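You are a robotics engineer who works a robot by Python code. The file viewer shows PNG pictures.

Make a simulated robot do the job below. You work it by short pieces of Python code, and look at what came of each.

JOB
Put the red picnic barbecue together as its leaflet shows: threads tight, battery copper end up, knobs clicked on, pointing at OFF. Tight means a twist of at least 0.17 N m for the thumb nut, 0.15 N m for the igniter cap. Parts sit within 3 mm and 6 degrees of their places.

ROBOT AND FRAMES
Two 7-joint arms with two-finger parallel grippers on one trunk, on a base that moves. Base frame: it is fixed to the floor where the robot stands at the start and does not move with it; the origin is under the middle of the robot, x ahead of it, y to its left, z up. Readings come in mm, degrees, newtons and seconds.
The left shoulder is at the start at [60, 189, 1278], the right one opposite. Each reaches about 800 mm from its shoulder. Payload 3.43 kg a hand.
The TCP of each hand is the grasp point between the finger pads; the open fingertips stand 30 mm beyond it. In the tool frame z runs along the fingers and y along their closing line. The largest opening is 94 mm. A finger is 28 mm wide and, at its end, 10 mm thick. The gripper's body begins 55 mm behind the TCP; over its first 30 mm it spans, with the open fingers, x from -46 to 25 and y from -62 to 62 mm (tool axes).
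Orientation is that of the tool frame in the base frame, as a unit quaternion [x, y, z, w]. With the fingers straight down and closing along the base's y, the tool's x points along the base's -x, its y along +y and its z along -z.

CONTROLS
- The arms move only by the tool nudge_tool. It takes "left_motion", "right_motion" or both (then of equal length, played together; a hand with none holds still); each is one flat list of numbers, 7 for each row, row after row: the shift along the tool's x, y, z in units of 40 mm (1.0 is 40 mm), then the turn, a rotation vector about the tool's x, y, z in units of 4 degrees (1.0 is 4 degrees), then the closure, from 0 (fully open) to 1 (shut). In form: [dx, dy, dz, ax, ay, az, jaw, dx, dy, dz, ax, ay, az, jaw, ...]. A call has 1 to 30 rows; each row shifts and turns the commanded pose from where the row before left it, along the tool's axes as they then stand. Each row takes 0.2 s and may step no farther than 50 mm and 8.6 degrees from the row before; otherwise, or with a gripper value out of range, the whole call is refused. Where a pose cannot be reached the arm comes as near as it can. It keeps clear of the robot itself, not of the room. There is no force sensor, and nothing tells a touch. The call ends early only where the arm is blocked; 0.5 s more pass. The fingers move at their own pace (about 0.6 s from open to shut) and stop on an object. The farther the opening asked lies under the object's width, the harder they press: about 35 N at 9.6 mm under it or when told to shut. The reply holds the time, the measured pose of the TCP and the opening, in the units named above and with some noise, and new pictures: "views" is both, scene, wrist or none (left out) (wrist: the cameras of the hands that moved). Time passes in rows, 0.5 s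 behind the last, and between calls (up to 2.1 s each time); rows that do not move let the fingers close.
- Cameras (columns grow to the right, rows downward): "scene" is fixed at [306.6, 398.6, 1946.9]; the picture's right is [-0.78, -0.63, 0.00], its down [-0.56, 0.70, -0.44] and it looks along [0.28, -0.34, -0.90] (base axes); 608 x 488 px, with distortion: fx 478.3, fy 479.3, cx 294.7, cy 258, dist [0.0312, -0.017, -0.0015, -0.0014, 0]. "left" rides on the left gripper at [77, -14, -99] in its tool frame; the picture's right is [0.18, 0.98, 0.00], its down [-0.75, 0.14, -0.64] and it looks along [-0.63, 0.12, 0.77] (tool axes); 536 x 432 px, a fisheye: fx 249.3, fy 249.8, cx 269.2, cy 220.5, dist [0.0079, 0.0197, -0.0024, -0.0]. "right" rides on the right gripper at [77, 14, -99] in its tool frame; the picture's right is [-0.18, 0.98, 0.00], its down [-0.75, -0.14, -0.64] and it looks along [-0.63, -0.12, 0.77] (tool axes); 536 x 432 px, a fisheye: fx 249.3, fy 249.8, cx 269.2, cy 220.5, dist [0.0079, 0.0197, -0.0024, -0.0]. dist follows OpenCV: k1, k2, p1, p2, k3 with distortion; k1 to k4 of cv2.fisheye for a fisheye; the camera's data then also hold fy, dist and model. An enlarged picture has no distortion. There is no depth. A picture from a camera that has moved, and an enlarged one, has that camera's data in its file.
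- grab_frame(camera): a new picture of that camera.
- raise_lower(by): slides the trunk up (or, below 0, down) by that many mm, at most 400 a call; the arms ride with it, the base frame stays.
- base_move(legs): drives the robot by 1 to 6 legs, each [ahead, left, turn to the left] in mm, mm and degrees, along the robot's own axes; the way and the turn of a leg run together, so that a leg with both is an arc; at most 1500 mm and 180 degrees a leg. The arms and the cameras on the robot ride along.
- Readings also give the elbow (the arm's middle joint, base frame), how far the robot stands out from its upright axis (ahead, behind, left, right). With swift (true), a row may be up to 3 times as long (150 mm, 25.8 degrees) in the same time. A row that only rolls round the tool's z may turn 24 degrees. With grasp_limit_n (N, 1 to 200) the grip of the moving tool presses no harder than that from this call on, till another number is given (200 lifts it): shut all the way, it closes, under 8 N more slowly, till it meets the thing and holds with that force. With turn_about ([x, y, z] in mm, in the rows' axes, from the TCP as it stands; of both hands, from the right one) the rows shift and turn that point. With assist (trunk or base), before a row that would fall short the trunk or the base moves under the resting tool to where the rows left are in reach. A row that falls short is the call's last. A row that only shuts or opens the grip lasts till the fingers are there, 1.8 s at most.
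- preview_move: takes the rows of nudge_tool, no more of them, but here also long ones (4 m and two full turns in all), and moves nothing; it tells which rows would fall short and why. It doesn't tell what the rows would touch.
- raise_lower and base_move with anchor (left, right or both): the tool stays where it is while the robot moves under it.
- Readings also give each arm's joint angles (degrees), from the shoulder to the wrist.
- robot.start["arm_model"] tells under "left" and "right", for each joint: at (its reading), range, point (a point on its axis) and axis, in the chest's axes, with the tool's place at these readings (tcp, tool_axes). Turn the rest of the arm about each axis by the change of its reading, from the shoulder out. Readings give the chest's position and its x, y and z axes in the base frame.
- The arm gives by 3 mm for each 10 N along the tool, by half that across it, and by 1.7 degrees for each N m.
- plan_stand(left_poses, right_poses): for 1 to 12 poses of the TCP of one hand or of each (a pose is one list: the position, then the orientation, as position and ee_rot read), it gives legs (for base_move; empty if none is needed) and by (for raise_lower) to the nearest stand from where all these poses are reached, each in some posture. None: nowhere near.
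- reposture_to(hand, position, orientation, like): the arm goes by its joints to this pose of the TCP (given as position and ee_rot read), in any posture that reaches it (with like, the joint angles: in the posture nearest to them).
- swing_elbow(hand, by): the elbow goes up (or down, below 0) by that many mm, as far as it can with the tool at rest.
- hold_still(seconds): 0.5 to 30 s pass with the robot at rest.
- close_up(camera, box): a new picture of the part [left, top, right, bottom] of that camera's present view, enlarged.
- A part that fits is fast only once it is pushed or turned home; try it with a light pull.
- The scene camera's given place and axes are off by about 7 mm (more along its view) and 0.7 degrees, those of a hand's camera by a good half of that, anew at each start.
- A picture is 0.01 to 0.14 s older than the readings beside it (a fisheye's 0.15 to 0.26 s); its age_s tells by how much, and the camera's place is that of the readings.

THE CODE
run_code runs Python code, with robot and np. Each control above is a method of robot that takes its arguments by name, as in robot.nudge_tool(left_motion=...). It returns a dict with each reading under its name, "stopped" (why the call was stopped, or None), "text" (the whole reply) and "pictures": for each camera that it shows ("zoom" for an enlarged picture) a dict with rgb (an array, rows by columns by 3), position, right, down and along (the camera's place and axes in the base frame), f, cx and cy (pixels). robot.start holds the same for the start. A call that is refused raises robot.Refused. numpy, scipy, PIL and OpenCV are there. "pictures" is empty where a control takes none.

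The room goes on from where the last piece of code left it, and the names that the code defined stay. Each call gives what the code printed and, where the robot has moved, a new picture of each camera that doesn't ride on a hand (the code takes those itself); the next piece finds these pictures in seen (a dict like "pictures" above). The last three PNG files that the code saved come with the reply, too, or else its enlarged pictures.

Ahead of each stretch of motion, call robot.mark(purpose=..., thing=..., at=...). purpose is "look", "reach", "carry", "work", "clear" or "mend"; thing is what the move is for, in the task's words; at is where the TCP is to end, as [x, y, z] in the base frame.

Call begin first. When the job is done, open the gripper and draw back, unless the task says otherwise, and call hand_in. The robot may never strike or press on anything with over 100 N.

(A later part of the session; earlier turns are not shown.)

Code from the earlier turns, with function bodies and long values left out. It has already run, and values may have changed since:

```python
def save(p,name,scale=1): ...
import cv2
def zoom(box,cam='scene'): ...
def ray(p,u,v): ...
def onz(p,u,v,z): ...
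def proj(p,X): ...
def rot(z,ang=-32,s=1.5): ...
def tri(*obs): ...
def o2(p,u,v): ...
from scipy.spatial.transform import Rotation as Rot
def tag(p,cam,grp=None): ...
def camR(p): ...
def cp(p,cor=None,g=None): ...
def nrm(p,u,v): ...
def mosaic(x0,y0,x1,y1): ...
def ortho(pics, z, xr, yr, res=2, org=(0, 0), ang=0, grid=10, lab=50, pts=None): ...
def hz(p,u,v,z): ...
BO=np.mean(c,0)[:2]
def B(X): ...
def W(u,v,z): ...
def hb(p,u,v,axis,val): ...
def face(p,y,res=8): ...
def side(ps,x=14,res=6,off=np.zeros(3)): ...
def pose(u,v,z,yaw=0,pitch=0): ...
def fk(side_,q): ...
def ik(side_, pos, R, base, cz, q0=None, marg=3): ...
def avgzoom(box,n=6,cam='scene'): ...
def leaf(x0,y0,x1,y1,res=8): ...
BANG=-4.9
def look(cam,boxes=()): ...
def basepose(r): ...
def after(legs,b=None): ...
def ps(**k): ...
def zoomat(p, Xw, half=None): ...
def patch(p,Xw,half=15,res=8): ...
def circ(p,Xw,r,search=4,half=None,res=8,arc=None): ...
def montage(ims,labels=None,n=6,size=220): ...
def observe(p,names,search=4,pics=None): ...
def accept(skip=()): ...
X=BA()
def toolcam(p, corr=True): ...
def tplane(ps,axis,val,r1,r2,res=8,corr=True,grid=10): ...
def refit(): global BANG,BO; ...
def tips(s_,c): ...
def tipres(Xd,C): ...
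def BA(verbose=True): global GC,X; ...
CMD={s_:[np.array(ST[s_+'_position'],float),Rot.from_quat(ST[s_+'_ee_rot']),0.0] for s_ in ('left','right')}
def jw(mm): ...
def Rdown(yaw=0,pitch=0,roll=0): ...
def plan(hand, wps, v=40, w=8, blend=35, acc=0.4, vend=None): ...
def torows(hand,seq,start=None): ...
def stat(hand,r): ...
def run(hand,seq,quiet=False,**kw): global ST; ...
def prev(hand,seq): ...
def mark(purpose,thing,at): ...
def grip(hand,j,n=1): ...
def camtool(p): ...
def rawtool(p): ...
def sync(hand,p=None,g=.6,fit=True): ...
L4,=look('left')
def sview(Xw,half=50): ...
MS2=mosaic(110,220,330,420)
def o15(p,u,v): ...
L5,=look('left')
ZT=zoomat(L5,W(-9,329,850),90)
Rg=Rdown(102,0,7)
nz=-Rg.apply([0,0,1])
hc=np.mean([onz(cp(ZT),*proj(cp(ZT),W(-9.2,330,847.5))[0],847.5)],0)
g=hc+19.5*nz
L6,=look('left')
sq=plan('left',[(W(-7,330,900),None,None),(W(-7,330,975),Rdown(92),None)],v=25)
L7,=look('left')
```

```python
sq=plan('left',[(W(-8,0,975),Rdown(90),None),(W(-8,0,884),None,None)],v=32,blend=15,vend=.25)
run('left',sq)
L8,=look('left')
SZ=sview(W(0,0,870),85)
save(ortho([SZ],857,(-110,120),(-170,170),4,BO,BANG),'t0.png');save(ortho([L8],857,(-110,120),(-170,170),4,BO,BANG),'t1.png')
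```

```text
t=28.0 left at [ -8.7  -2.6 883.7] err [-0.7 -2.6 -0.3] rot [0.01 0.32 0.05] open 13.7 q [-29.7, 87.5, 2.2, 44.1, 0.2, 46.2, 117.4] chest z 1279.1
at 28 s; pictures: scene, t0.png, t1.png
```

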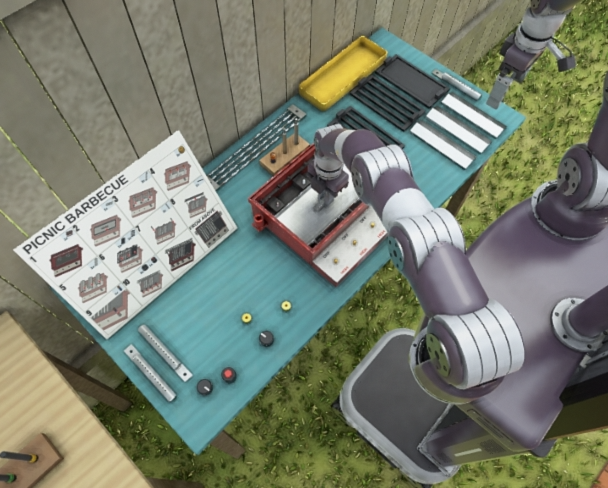

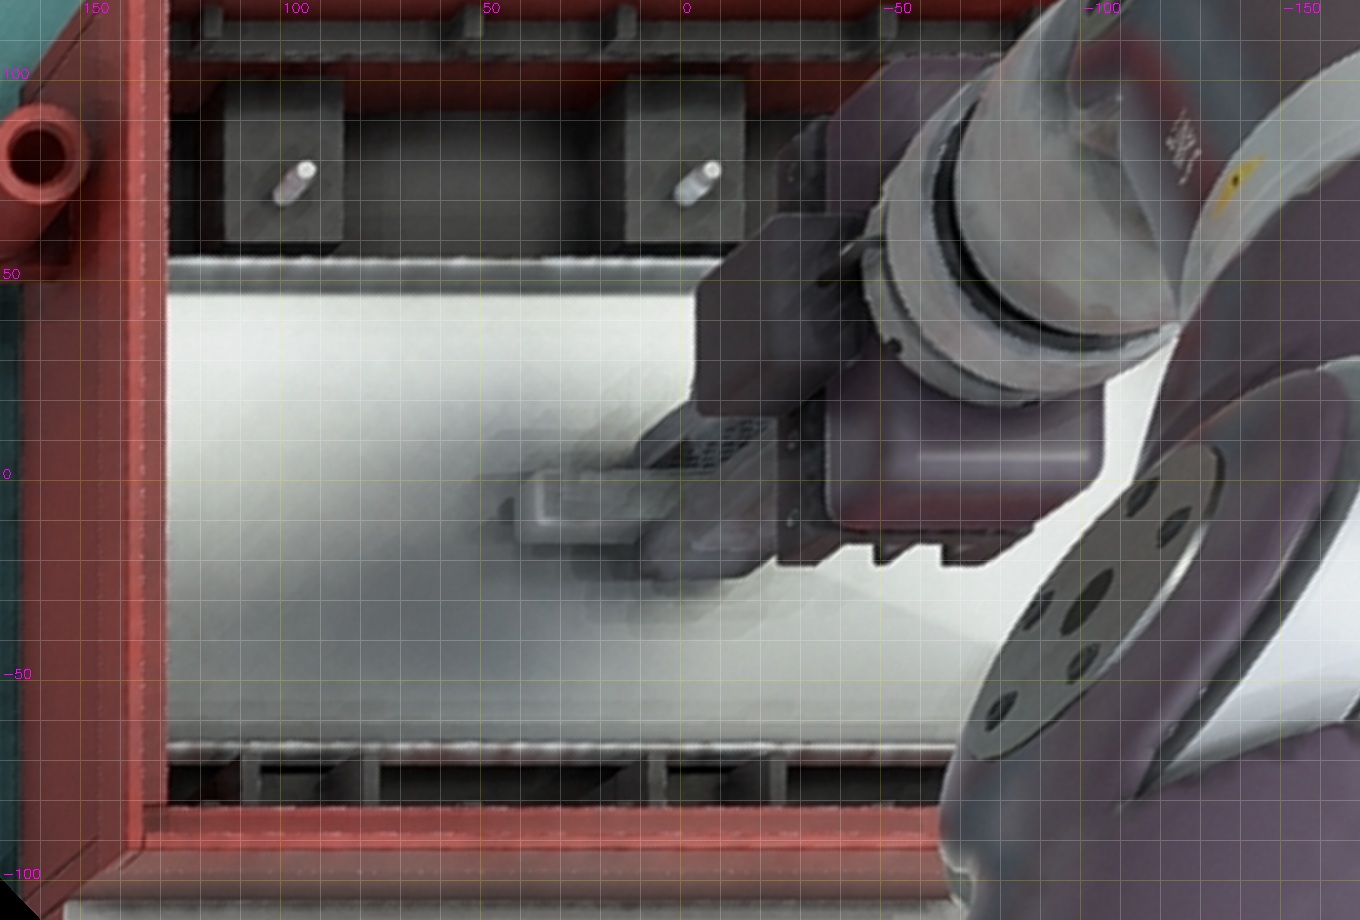

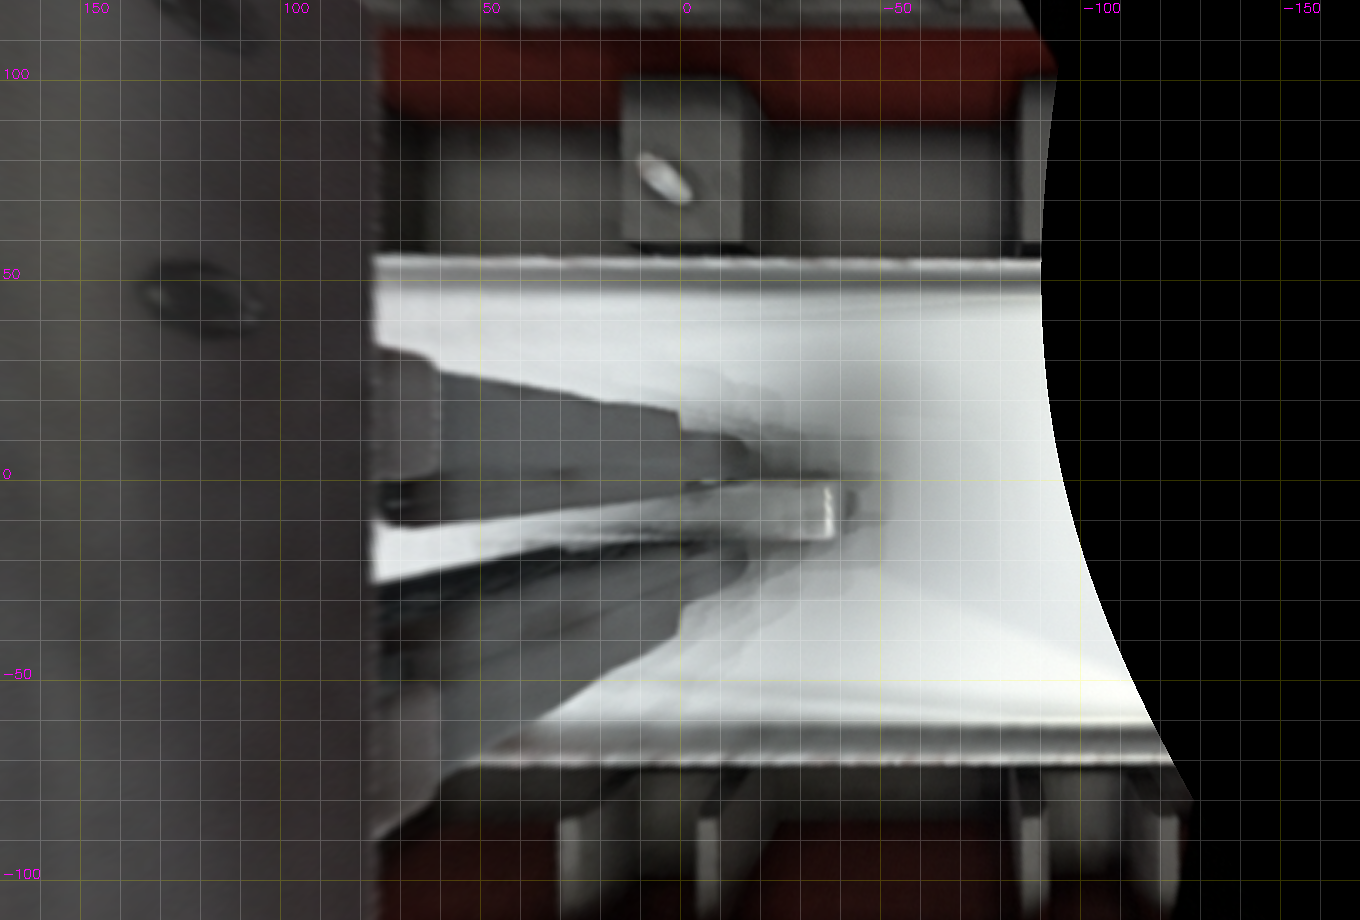

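```python
run('left',plan('left',[(W(-8,0.3,875),None,None)],v=10),quiet=True)
mark('clear','drip tray',W(-8,0,960))
run('left',grip('left',jw(36)),grasp_limit_n=200)
sq=plan('left',[(W(-8,0,968),None,None),(W(0,250,968),Rdown(135),None),(W(2,556,935),Rdown(180),None),(W(2,556,905),None,None)],blend=[25,60,20])
prev('left',sq+[(W(2,556,859),Rdown(180),jw(36))])
print(np.array([B(s[0]) for s in sq]).round(0))
```

```text
t=30.3 left at [ -9.6  -1.3 874.1] err [-1.6 -1.6 -0.9] rot [ 0.08 -0.08  0.05] open 35.7 q [-29.7, 88.7, 2.4, 43.3, -0.1, 45.4, 117.6] chest z 1279.1 
20 rows: left hand would fall short: row 18, 20 (row 18: joint 6 at its end (1 is at the shoulder); short by 28.0 mm and 3.0 degrees; no clear posture reaches the last pose from here; it does with the base 100.0 mm ahead and 0.0 to the left; it does with the tool turned by [19.0, -23.0, 0.0] degrees about the base axes; with assist the robot looks for a place from which the rows are in reach)
[[ -8.   0. 890.]
 [ -8.   0. 921.]
 [ -8.   4. 959.]
 [ -7.  39. 968.]
 [ -6.  77. 968.]
 [ -4. 115. 968.]
 [ -3. 154. 968.]
 [ -2. 192. 968.]
 [ -1. 230. 967.]
 [ -0. 268. 965.]
 [  0. 307. 962.]
 [  1. 345. 958.]
 [  1. 383. 954.]
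 [  1. 421. 950.]
 [  1. 459. 945.]
 [  2. 497. 941.]
 [  2. 535. 937.]
 [  2. 556. 920.]
 [  2. 556. 905.]]
at 30 s; pictures: scene
```

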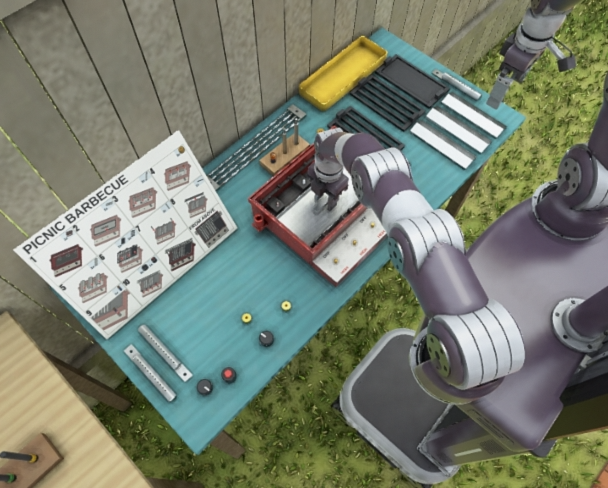

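```python
sync('left',None,.3)
sq=plan('left',[(W(-8,0,968),None,None),(W(-15,250,968),Rdown(135),None),(W(-28,556,935),Rdown(180),None),(W(-28,556,905),None,None)],blend=[25,60,20])
r=prev('left',sq+[(W(-28,556,859),Rdown(180),jw(36))])
if 'every row is in reach' in r['text']:
    mark('reach','burner',W(-28,556,859.5))
    run('left',sq)
    L9,=look('left');save(L9,'t0.png',2)
    a,la=observe(L9,['b2hole','b1hole','cap'],4);save(montage(a,la,3,300),'t1.png')
    SZ=sview(W(0,0,870),85)
    save(ortho([SZ],852,(-110,120),(-170,170),4,BO,BANG),'t2.png')
```

```text
sync [-0.53 -0.44 -0.27] [ 0.02 -0.03  0.01]
20 rows: every row is in reach
t=35.1 left at [-28.1 555.6 904.4] err [-0.1 -0.4 -0.6] rot [-0.12 -0.11 -0.05] open 35.7 q [31.9, 88.7, -1.0, 41.7, 0.2, 50.5, 145.7] chest z 1280.5
at 35 s; pictures: scene, t0.png, t1.png, t2.png
```

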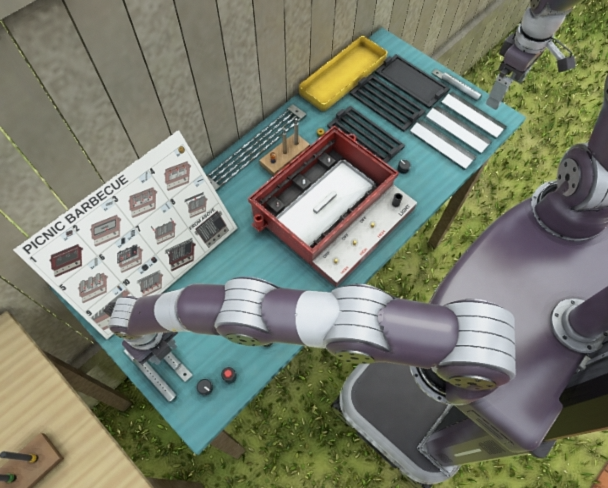

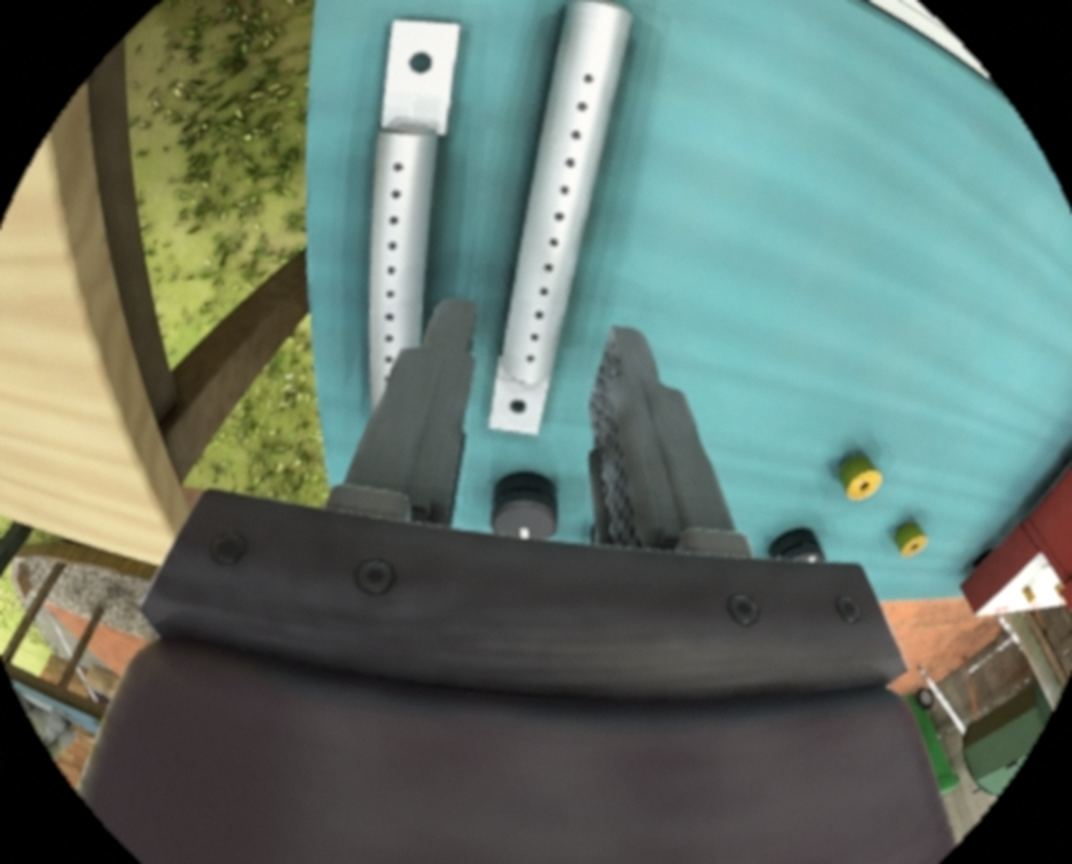

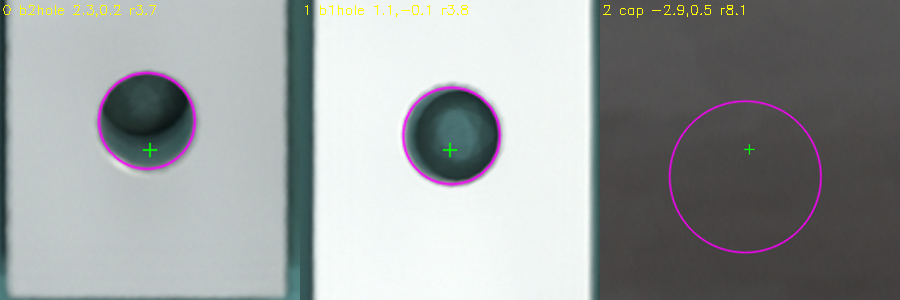

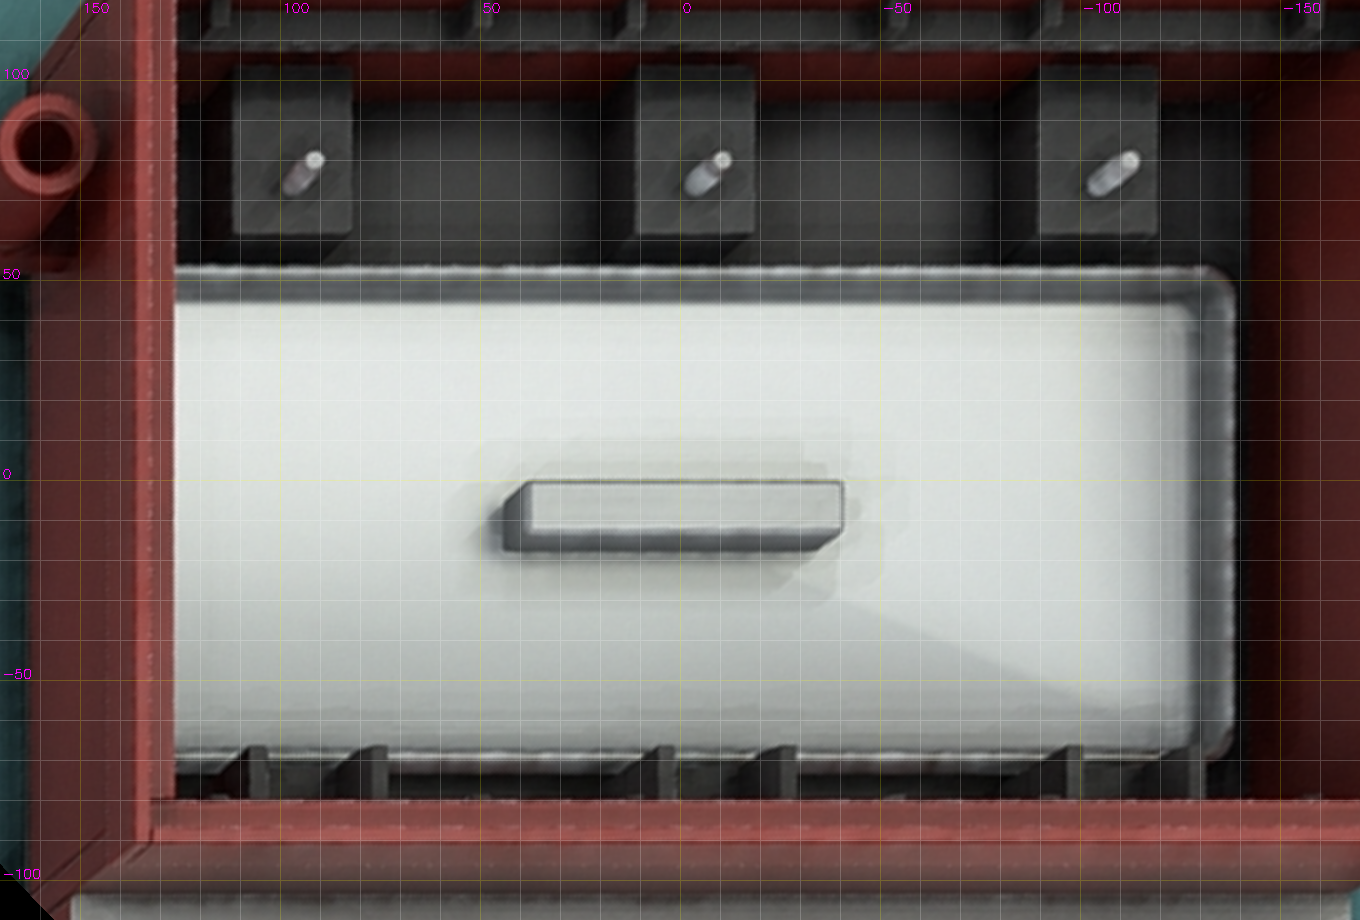

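```python
accept(skip=(2,))
a,la=observe(L9,['nut1'],4);accept()
BA(['b1hole','b2hole','nut1','stud1','blk2FL'])
sync('left',L9,.5)
ZB=zoomat(L9,W(-10,556,840),130)
zt=X['b2hole'][2]-3
save(np.hstack([ortho(pp,zt+18,(-120,90),(540,625),5,BO,BANG) for pp in ([ZB],MS2)]+[cv2.resize(a[0],(300,1050))]),'t0.png')
```

```text
scene [ 3.89  3.42 13.78 -0.17 -0.45  0.07] [2.79 2.47 1.66 0.11 0.13 0.07]
left [ 0.61  2.16  5.92  0.01 -0.19  0.18] [0.29 0.33 0.99 0.11 0.07 0.07]
right [-1.81 -3.65  7.66 -0.02 -0.27 -0.14] [0.34 0.37 1.04 0.13 0.1  0.08]
box [ 696.6 -192.3] -4.99 last groups [[-0.33, 1.02, 0.2, -0.05, -0.02, 0.02], [-0.07, 0.39, 0.02, -0.02, -0.02, 0.01]]
nut1 [-136.4  278.2  839.8] [0.9 0.2 0.3 0.1 0.1 0.  0.1] [0.5 0.5 0.9]
b2hole [-82.6 555.9 826.4] [0.5 0.2 0.2 0. ] [0.6 0.4 1. ]
b1hole [ 48.9 608.9 826.5] [0.6 0.  0. ] [0.7 0.5 1.1]
stud1 [ 70.  100.1 872.2] [0.2 0.3 0. ] [0.7 0.6 1.1]
blk2FL [ 58.4  14.2 858.9] [0.6 0.2] [0.7 0.7 1.1]
sync [0.16 0.26 0.14] [-0.04 -0.03 -0.08]
at 35 s; pictures: t0.png
```

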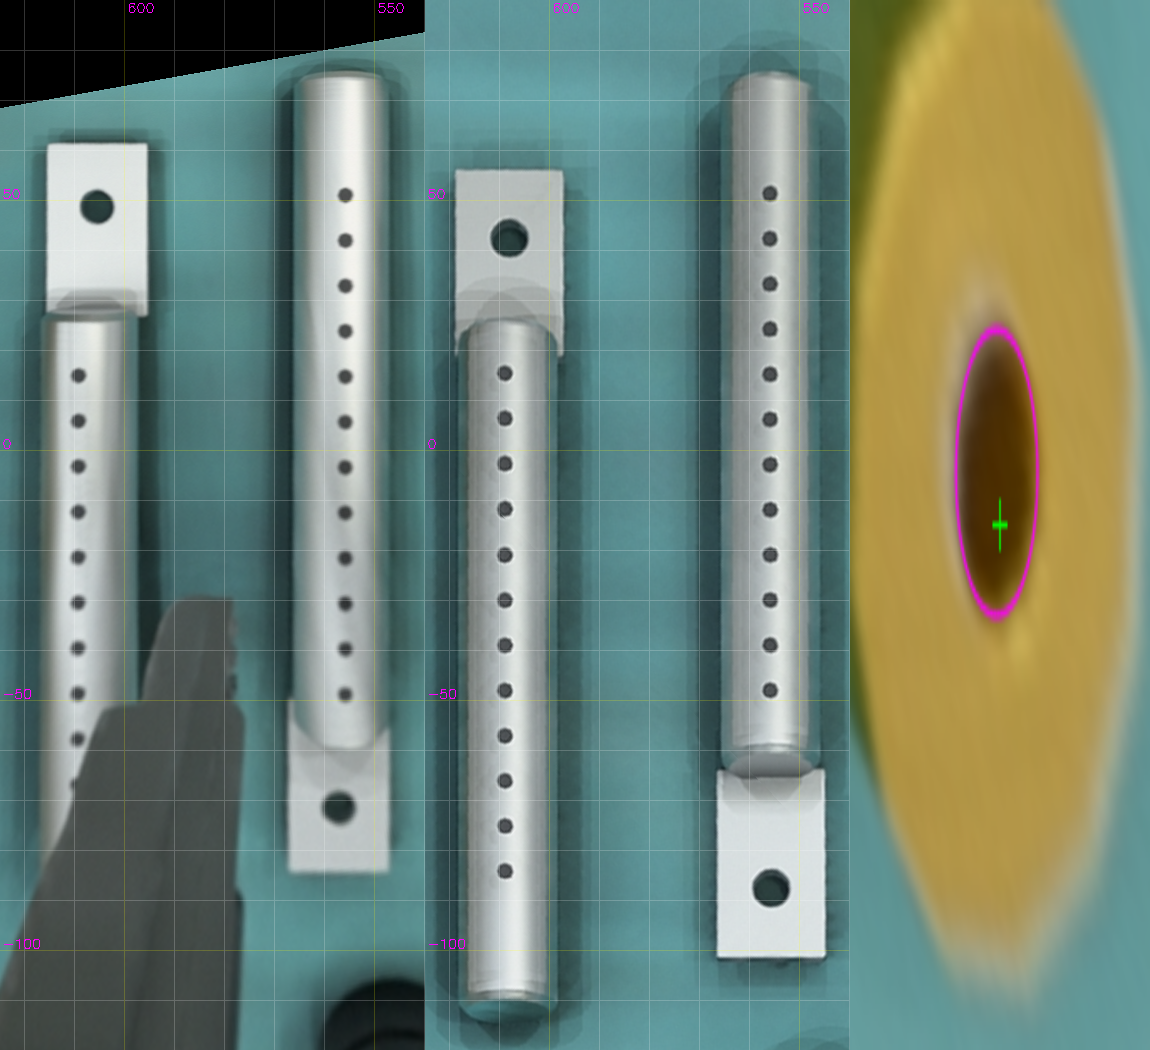

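```python
def down(hand,pos,R_=None,op=None,v=22,**kw):
    sq=plan(hand,[(pos,R_,None)],v=v)
    if op is not None: sq=[(p,Q,jw(op)) for p,Q,j in sq]
    return run(hand,sq,**kw)
down('left',W(-28,555.9,857.5),Rdown(180),27,quiet=True)
run('left',grip('left',1),grasp_limit_n=22)
L10,=look('left')
def tzoom(p,pt,half=60):
    q=proj(toolcam(p),pt)[0];h,w=p['rgb'].shape[:2];hh=half*h/w
    x0=np.clip(q[0]-half,0,w-2*half-1);y0=np.clip(q[1]-hh,0,h-2*hh-1)
    z=tag(zoom([x0,y0,x0+2*half,y0+2*hh],p['cam']),p['cam'],p['grp'])
    for k in ('position','right','down','along'): z[k]=p[k]
    return z
save(L10,'t0.png',2);save(tplane([L10],2,15.7,(-80,100),(-40,40),6),'t1.png')
```

```text
t=37.4 left at [-27.3 555.  858.4] err [ 0.7 -0.9  0.9] rot [-0.11  0.12 -0.16] open 18.8 q [31.8, 103.4, -8.4, 30.3, 0.2, 54.8, 145.7] chest z 1278.0
at 37 s; pictures: scene, t0.png, t1.png
```

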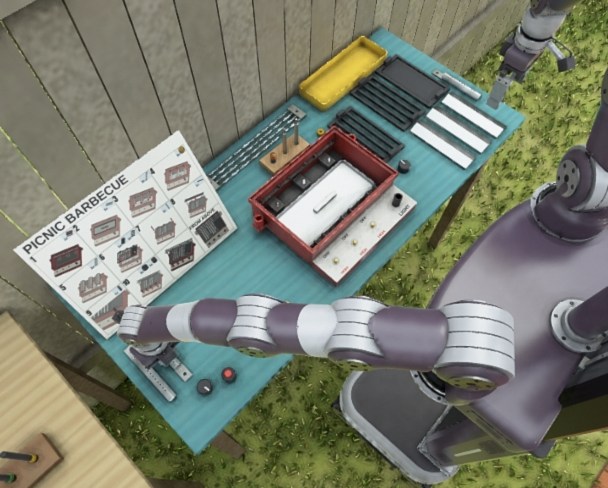

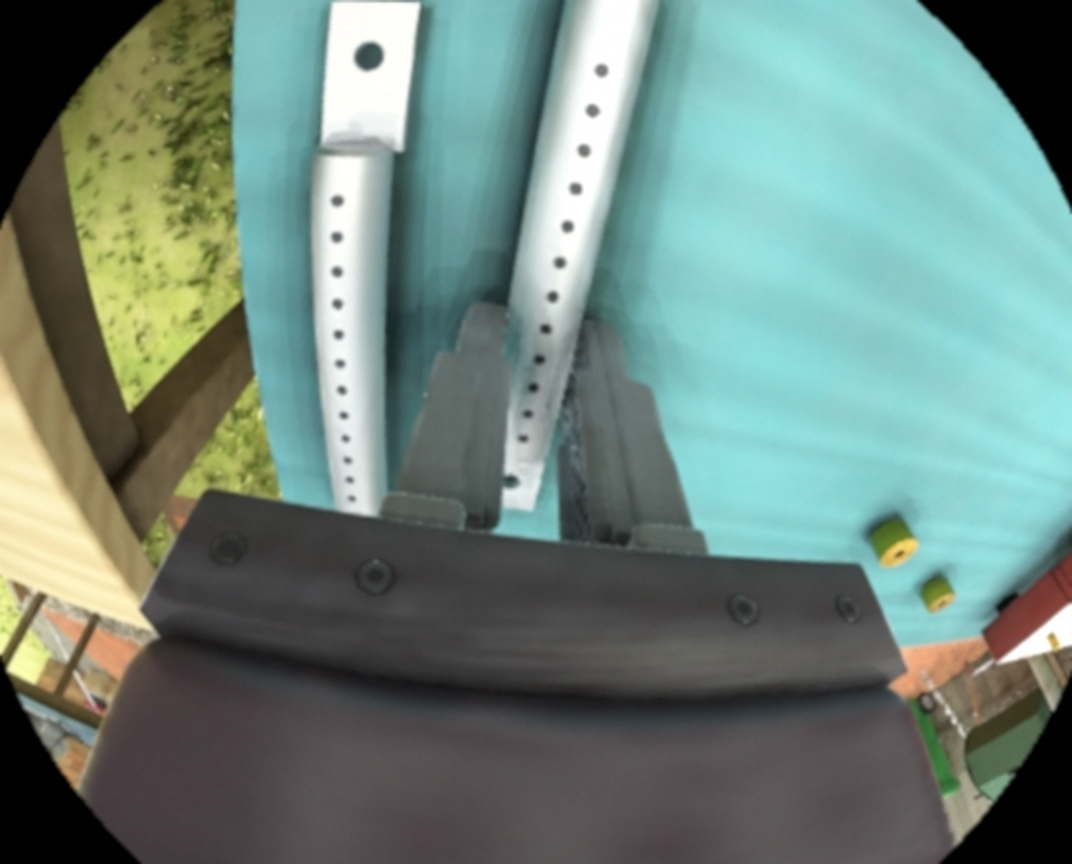

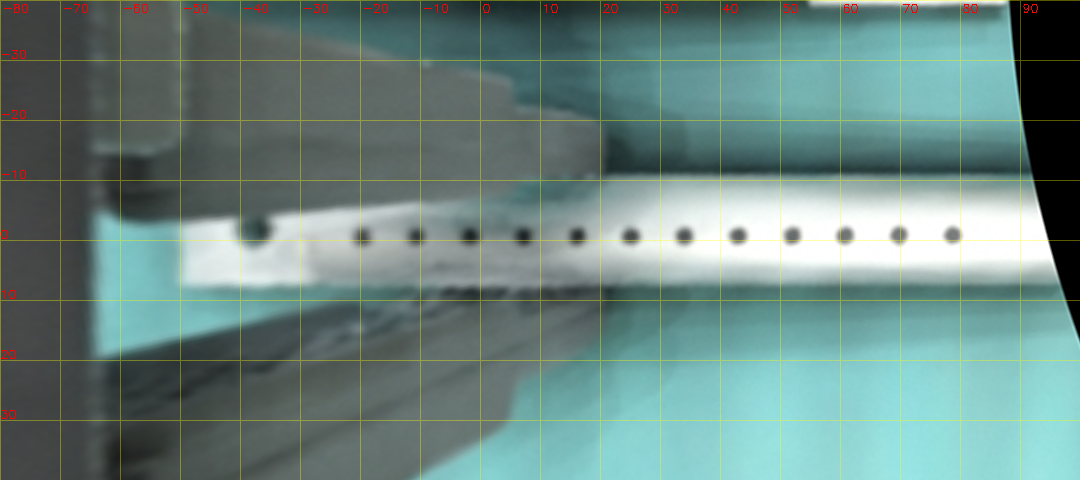

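```python
mark('carry','burner',W(15.5,100,893.5))
sq=plan('left',[(W(-28,550,930),None,None),(W(-15,350,972),Rdown(95),None),(W(15.5,100,972),Rdown(5),None),(W(15.5,100,912),Rdown(0),None)],blend=[25,60,20],w=8.4)
print(np.array([B(s[0]) for s in sq]).round(0)[::3])
r=prev('left',sq)
if 'every row is in reach' in r['text']:
    run('left',sq)
    L11,=look('left');save(L11,'t0.png',2)
    ZH=tzoom(L11,[-54.5,0,35],45);save(ZH,'t1.png',2)
    SZ=sview(W(30,100,875),50);save(SZ,'t2.png',2)
```

```text
[[-28. 555. 873.]
 [-26. 517. 937.]
 [-22. 460. 949.]
 [-18. 403. 961.]
 [-13. 343. 970.]
 [ -6. 277. 972.]
 [  2. 210. 972.]
 [ 10. 142. 972.]
 [ 15. 100. 927.]]
26 rows: every row is in reach
t=43.6 left at [ 17.2  99.5 913.3] err [ 1.7 -0.5  1.3] rot [-0.12 -0.11  0.18] open 18.8 q [-18.5, 77.2, 4.5, 57.4, 0.3, 40.6, 16.3] chest z 1277.9
at 44 s; pictures: scene, t0.png, t1.png, t2.png
```

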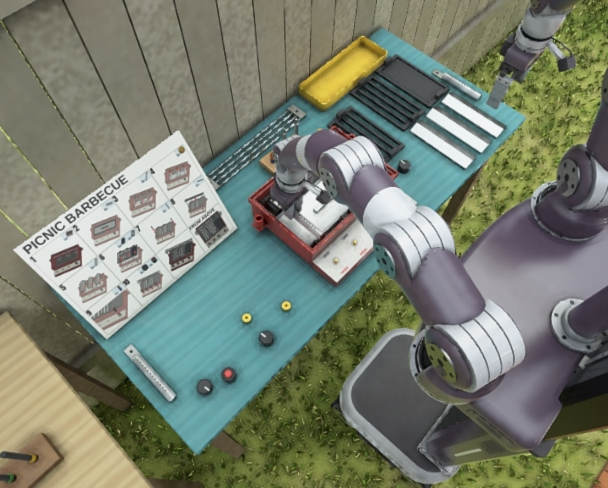

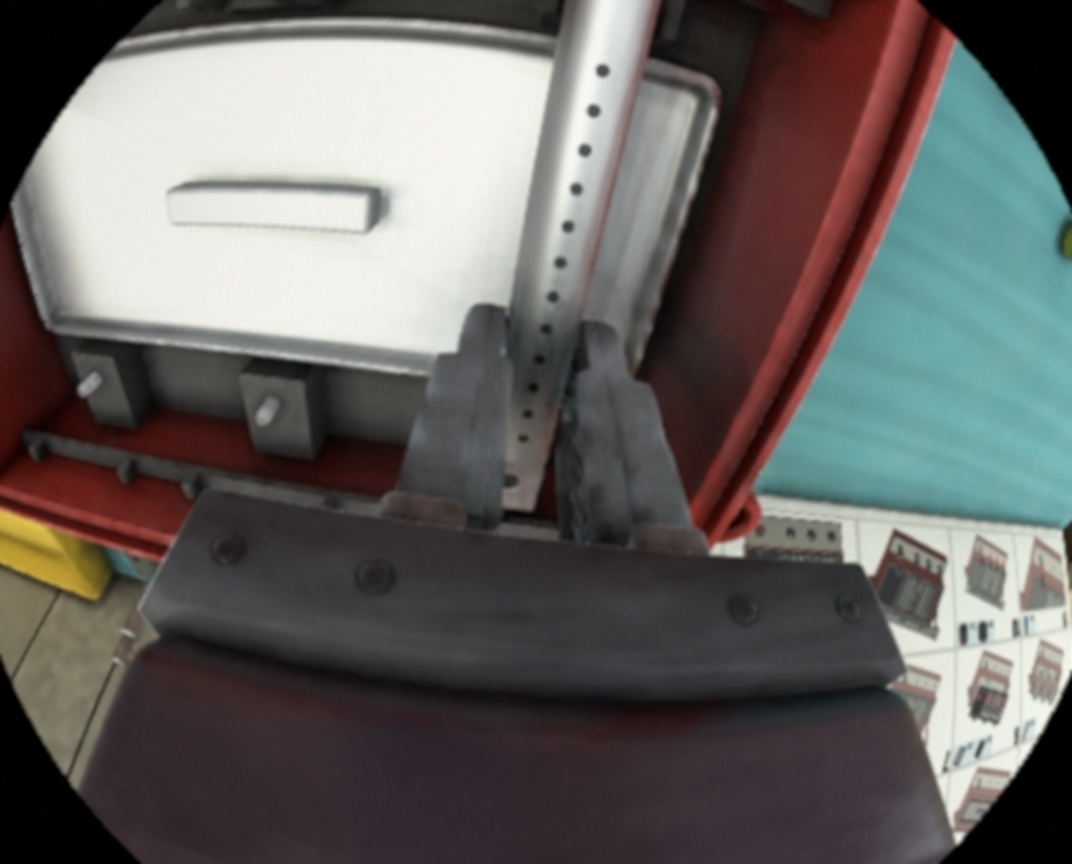

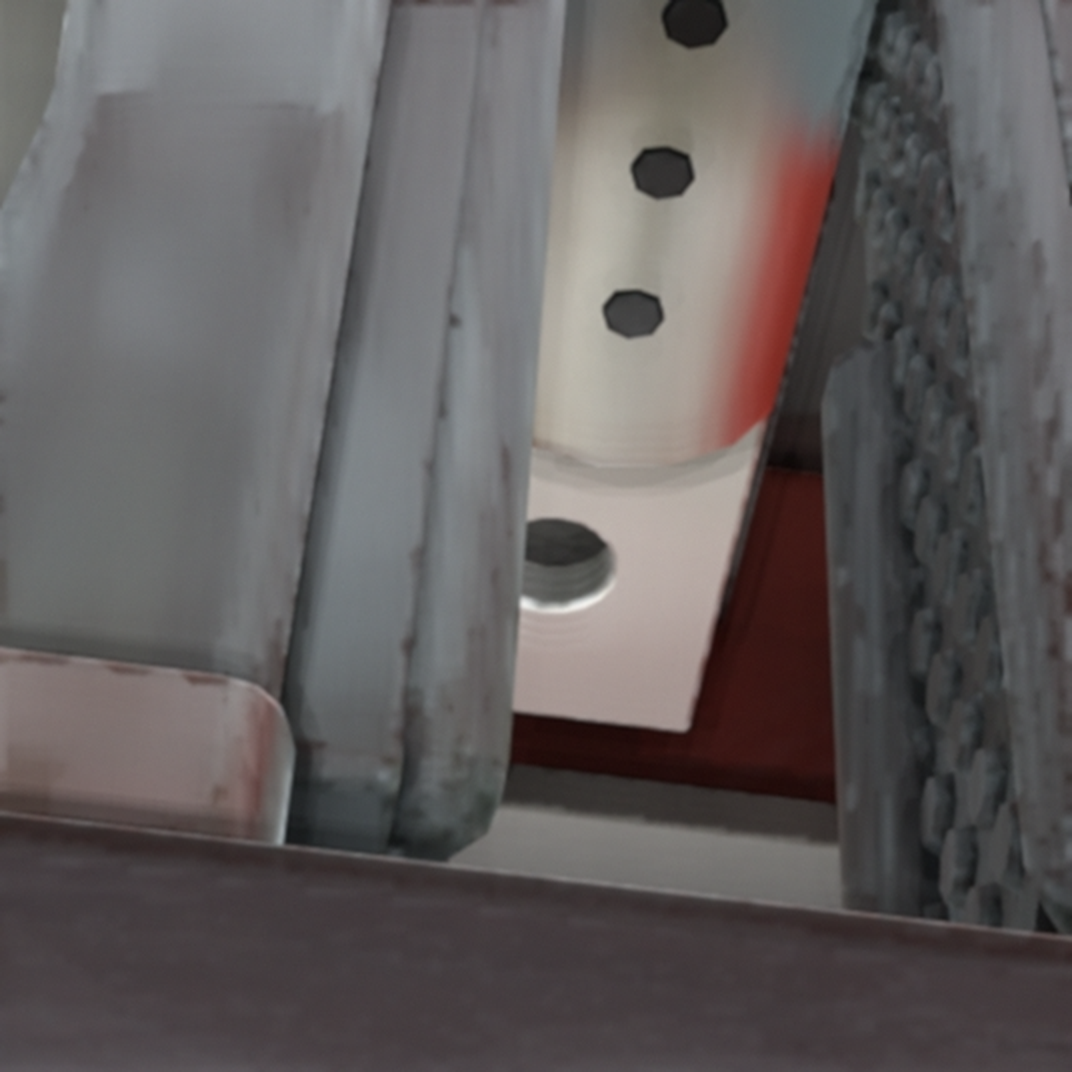

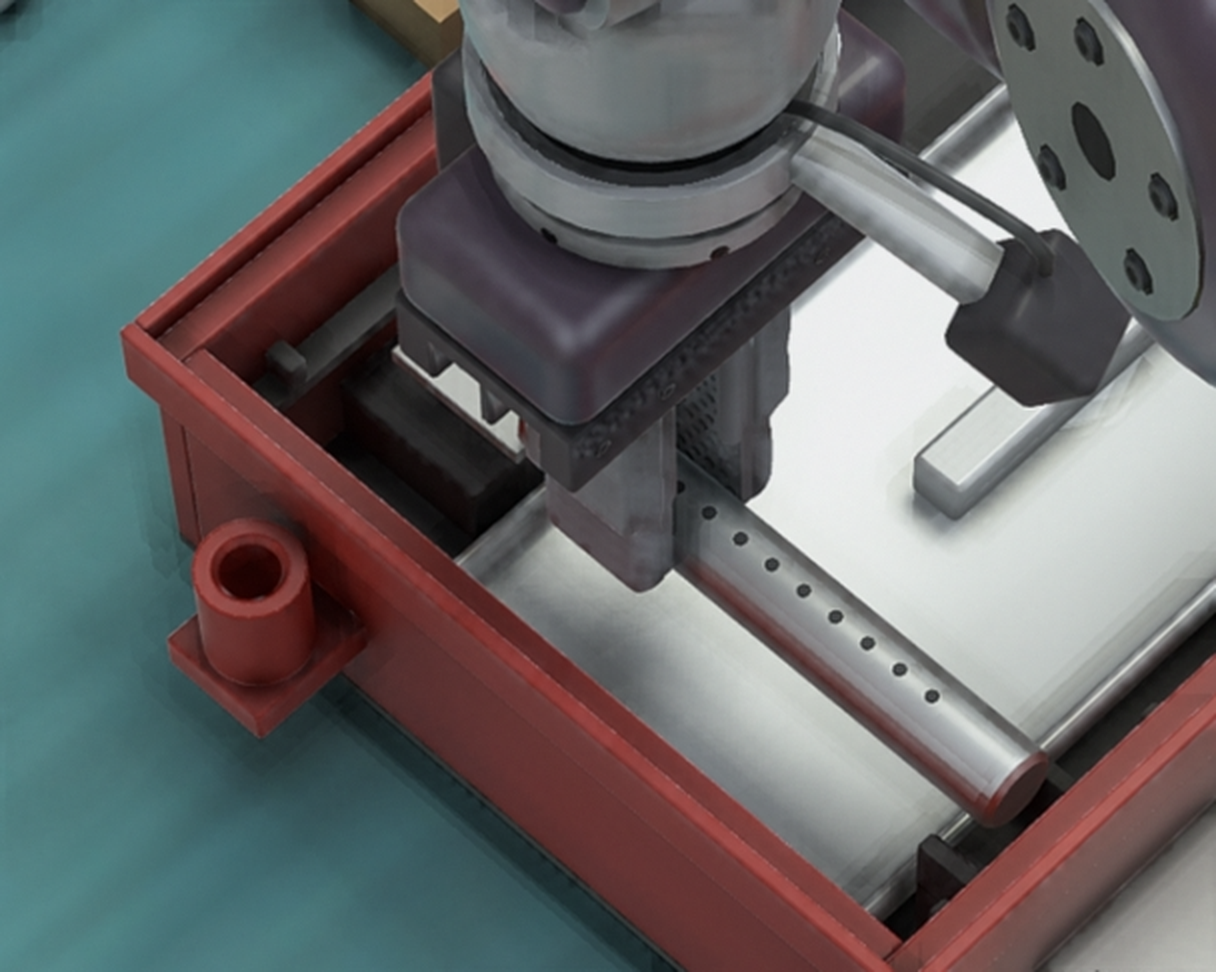

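```python
a,la=observe(L11,['stud2','stud3'],3);accept();BA(['stud1','stud2','stud3'])
tp,tR=camtool(L11);print('fit',B(tp).round(1),'raw',B(rawtool(L11)[0]).round(1),np.degrees((tR*Rdown(0).inv()).as_rotvec()).round(2))
def dots(p,ztop,x0,R_=None):
    # dot centres of a held burner, in the tool frame
    out=[]
    for k in (0,3,6,9,11):
        x=x0+9.08*k;z=tzoom(p,[x,0,ztop],45);im=tplane([z],2,ztop,(x-4,x+4),(-4,4),20,grid=0).mean(2)
        m=im<(im.min()+np.median(im))/2;n,lab,st,ce=cv2.connectedComponentsWithStats(m.astype(np.uint8));i=1+np.argmin(np.linalg.norm(ce[1:]-80,axis=1))
        out.append([x-4+ce[i][0]/20,-4+ce[i][1]/20,st[i][4]])
    return np.array(out)
d=dots(L11,17.3,-21);print(d.round(2))
q=proj(toolcam(L11),[d[-1,0],d[-1,1],17.3])[0]
t=tri((cp(L11),*q),(cp(SZ),*o2(SZ,932,696)[1:]));print('last dot',B(t[0]),t[1],'from tool',B(tp+tR.apply([d[-1,0],d[-1,1],17.3])).round(1))
h=o2(ZH,555,565);o,dd=ray(toolcam(ZH),h[1],h[2]);ht=o+dd*(32.3-o[2])/dd[2];print('hole tool',ht.round(1),'box',B(tp+tR.apply(ht)).round(1))
print('hole by dots',B(tp+tR.apply([d[0,0]-34,d[0,1],32.3])).round(1))
save(montage(a,la,2,300),'t0.png')
```

```text
scene [ 3.01  3.55 14.6  -0.19 -0.41  0.05] [2.66 2.46 1.59 0.11 0.12 0.07]
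left [ 0.55  2.15  6.48  0.04 -0.18  0.19] [0.29 0.33 0.94 0.11 0.07 0.07]
right [-1.85 -3.62  8.21  0.02 -0.25 -0.16] [0.34 0.37 0.99 0.13 0.1  0.08]
box [ 696.5 -192. ] -4.96 last groups [[-0.19, 0.33, 0.07, -0.01, -0.02, 0.01], [-0.55, 0.59, -0.22, -0.02, -0.02, 0.0]]
stud3 [  70.  -100.1  871.6] [0.5 0.2 0.1 0.1] [0.8 0.9 1. ]
stud2 [ 70.    0.  871.4] [1.  0.1 0.4 0.1 0.1 0.1] [0.6 0.6 1. ]
stud1 [ 70.  100.1 871.5] [0.1 0.2 0. ] [0.6 0.6 1. ]
fit [ 17.4  99.8 914.2] raw [ 16.9 100.3 913.6] [-0.22 -0.    0.2 ]
[[-2.116e+01 -8.000e-02  3.010e+03]
 [ 6.000e+00 -1.300e-01  3.038e+03]
 [ 3.316e+01 -1.900e-01  2.985e+03]
 [ 6.031e+01 -2.600e-01  2.857e+03]
 [ 7.839e+01 -3.100e-01  2.846e+03]]
last dot [-60.92021773  99.1148712  897.        ] [0.1, 0.1] from tool [-61.   99.1 896.9]
hole tool [-54.4   0.1  32.3] box [ 71.8  99.9 881.9]
hole by dots [ 72.6  99.7 881.9]
at 44 s; pictures: t0.png
```

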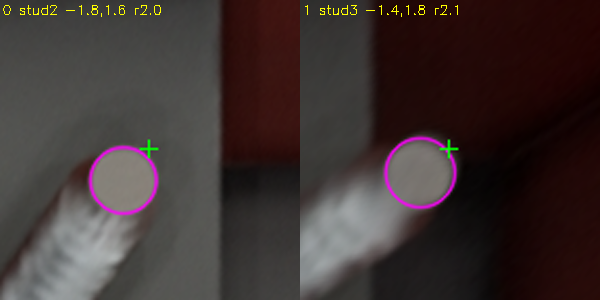

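```python
def dB(du,dv,dz): return W(du,dv,dz)-W(0,0,0)
def Rz(a): return Rot.from_euler('z',a,degrees=True)
p0=CMD['left'][0];R1_=Rz(-.3)*CMD['left'][1]
sq=[(p0+dB(-2.2,.5,-2),R1_,1),(p0+dB(-2.2,.5,-5),R1_,1),(p0+dB(-2.2,.5,-10),R1_,1),(p0+dB(-2.2,.5,-15),R1_,1),(p0+dB(-2.2,.5,-19),R1_,1),(p0+dB(-2.2,.5,-21),R1_,1)]
run('left',sq)
L12,=look('left');ZH=tzoom(L12,[-54.5,0,35],45);save(ZH,'t1.png',1.5)
SZ=sview(W(0,100,875),50);save(SZ,'t2.png',1.5)
print(dots(L12,17.3,-21).round(2))
```

```text
t=45.0 left at [ 15.3 100.4 893.2] err [1.7 0.2 2.2] rot [0.   0.   0.02] open 18.8 q [-18.5, 80.3, 4.4, 54.9, 0.3, 40.1, 15.9] chest z 1278.1 
[[-2.117e+01 -8.000e-02  3.003e+03]
 [ 5.990e+00 -1.300e-01  3.024e+03]
 [ 3.316e+01 -1.900e-01  2.968e+03]
 [ 6.031e+01 -2.500e-01  2.855e+03]
 [ 7.838e+01 -2.900e-01  2.833e+03]]
at 45 s; pictures: scene, t1.png, t2.png
```

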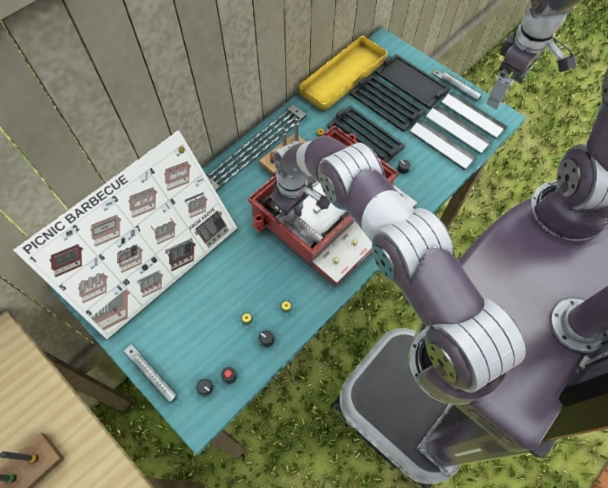

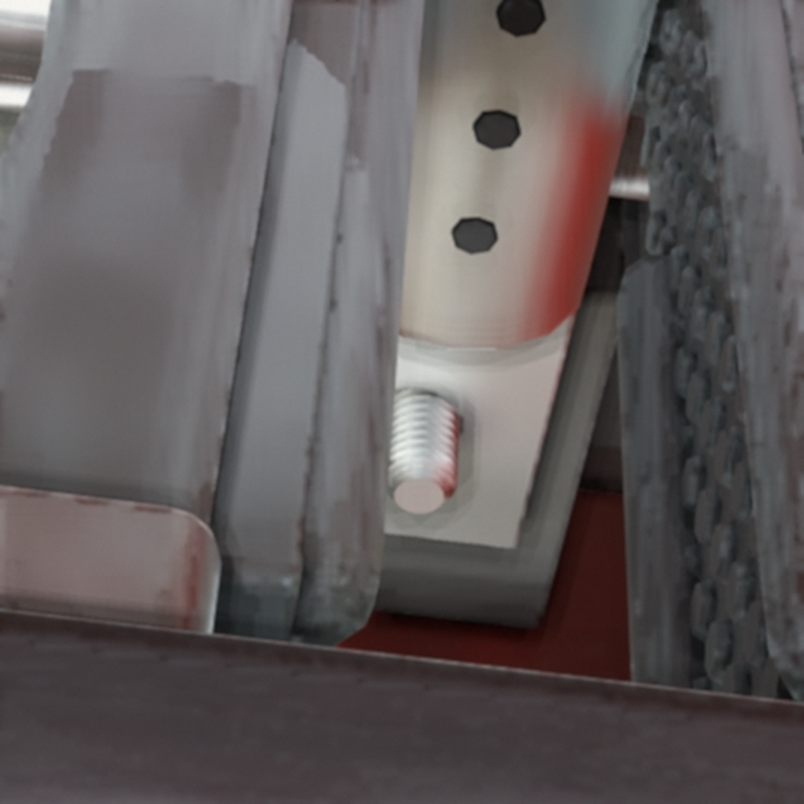

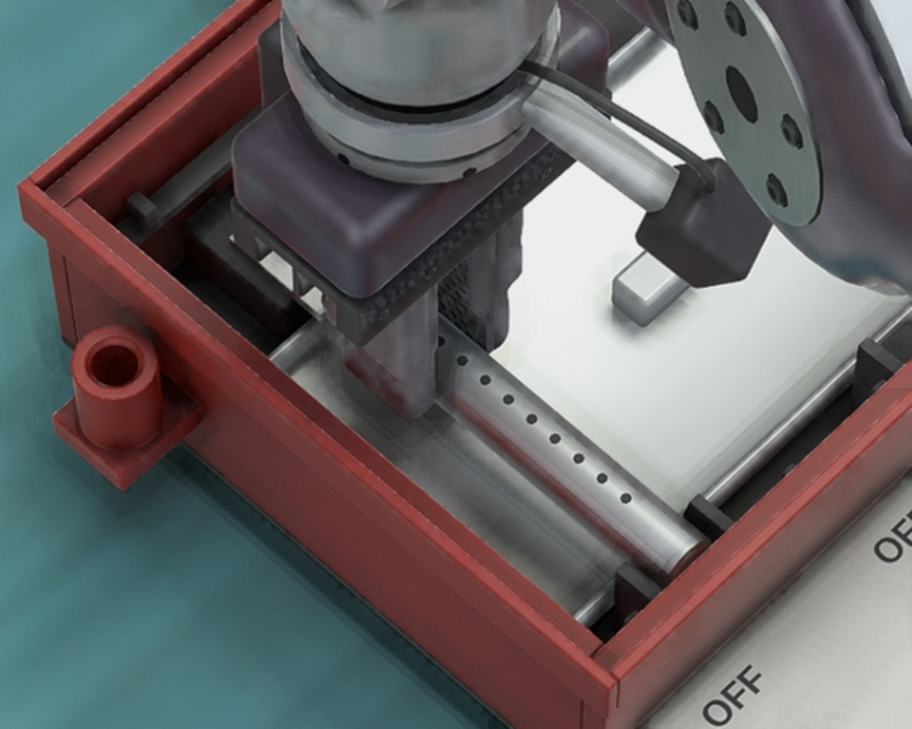

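```python
run('left',[(CMD['left'][0]+dB(0,0,-.7),CMD['left'][1],1)],quiet=True) if False else None
mark('clear','burner',W(15,100,965))
run('left',grip('left',jw(34)),grasp_limit_n=200,quiet=True)
sync('left',L12,.5,fit=False)
ZTAB=823.3
def tcp(tip,R_,depth=30): return np.array(tip)-R_.apply([0,0,depth])
Rg=Rdown(0,12);g=tcp(W(-40,608.9,ZTAB+5.4),Rg)
mark('reach','burner',g)
sq=plan('left',[(W(15,100,968),None,None),(W(-20,330,968),Rdown(0,6),None),(g+[0,0,85],Rg,None),(g+[0,0,45],None,None)],blend=[25,60,20])
r=prev('left',sq+[(g,Rg,jw(34))])
if 'every row is in reach' in r['text']:
    run('left',sq)
    L13,=look('left');save(L13,'t0.png',1.5)
    a,la=observe(L13,['b1hole','cap'],3);save(montage(a,la,3,300),'t1.png')
    SZ=sview(W(0,50,870),60)
    save(ortho([SZ],877,(-110,110),(-30,170),5,BO,BANG),'t2.png')
```

```text
sync [0.87 0.31 0.99] [-0.04  0.02  0.01]
18 rows: every row is in reach
t=50.1 left at [-47.4 608.2 902.9] err [-1.2 -0.7 -0.1] rot [-0.16 -0.07 -0.13] open 33.7 q [40.4, 81.9, 6.0, 47.0, 14.0, 36.9, -53.3] chest z 1278.1
at 50 s; pictures: scene, t0.png, t1.png, t2.png
```

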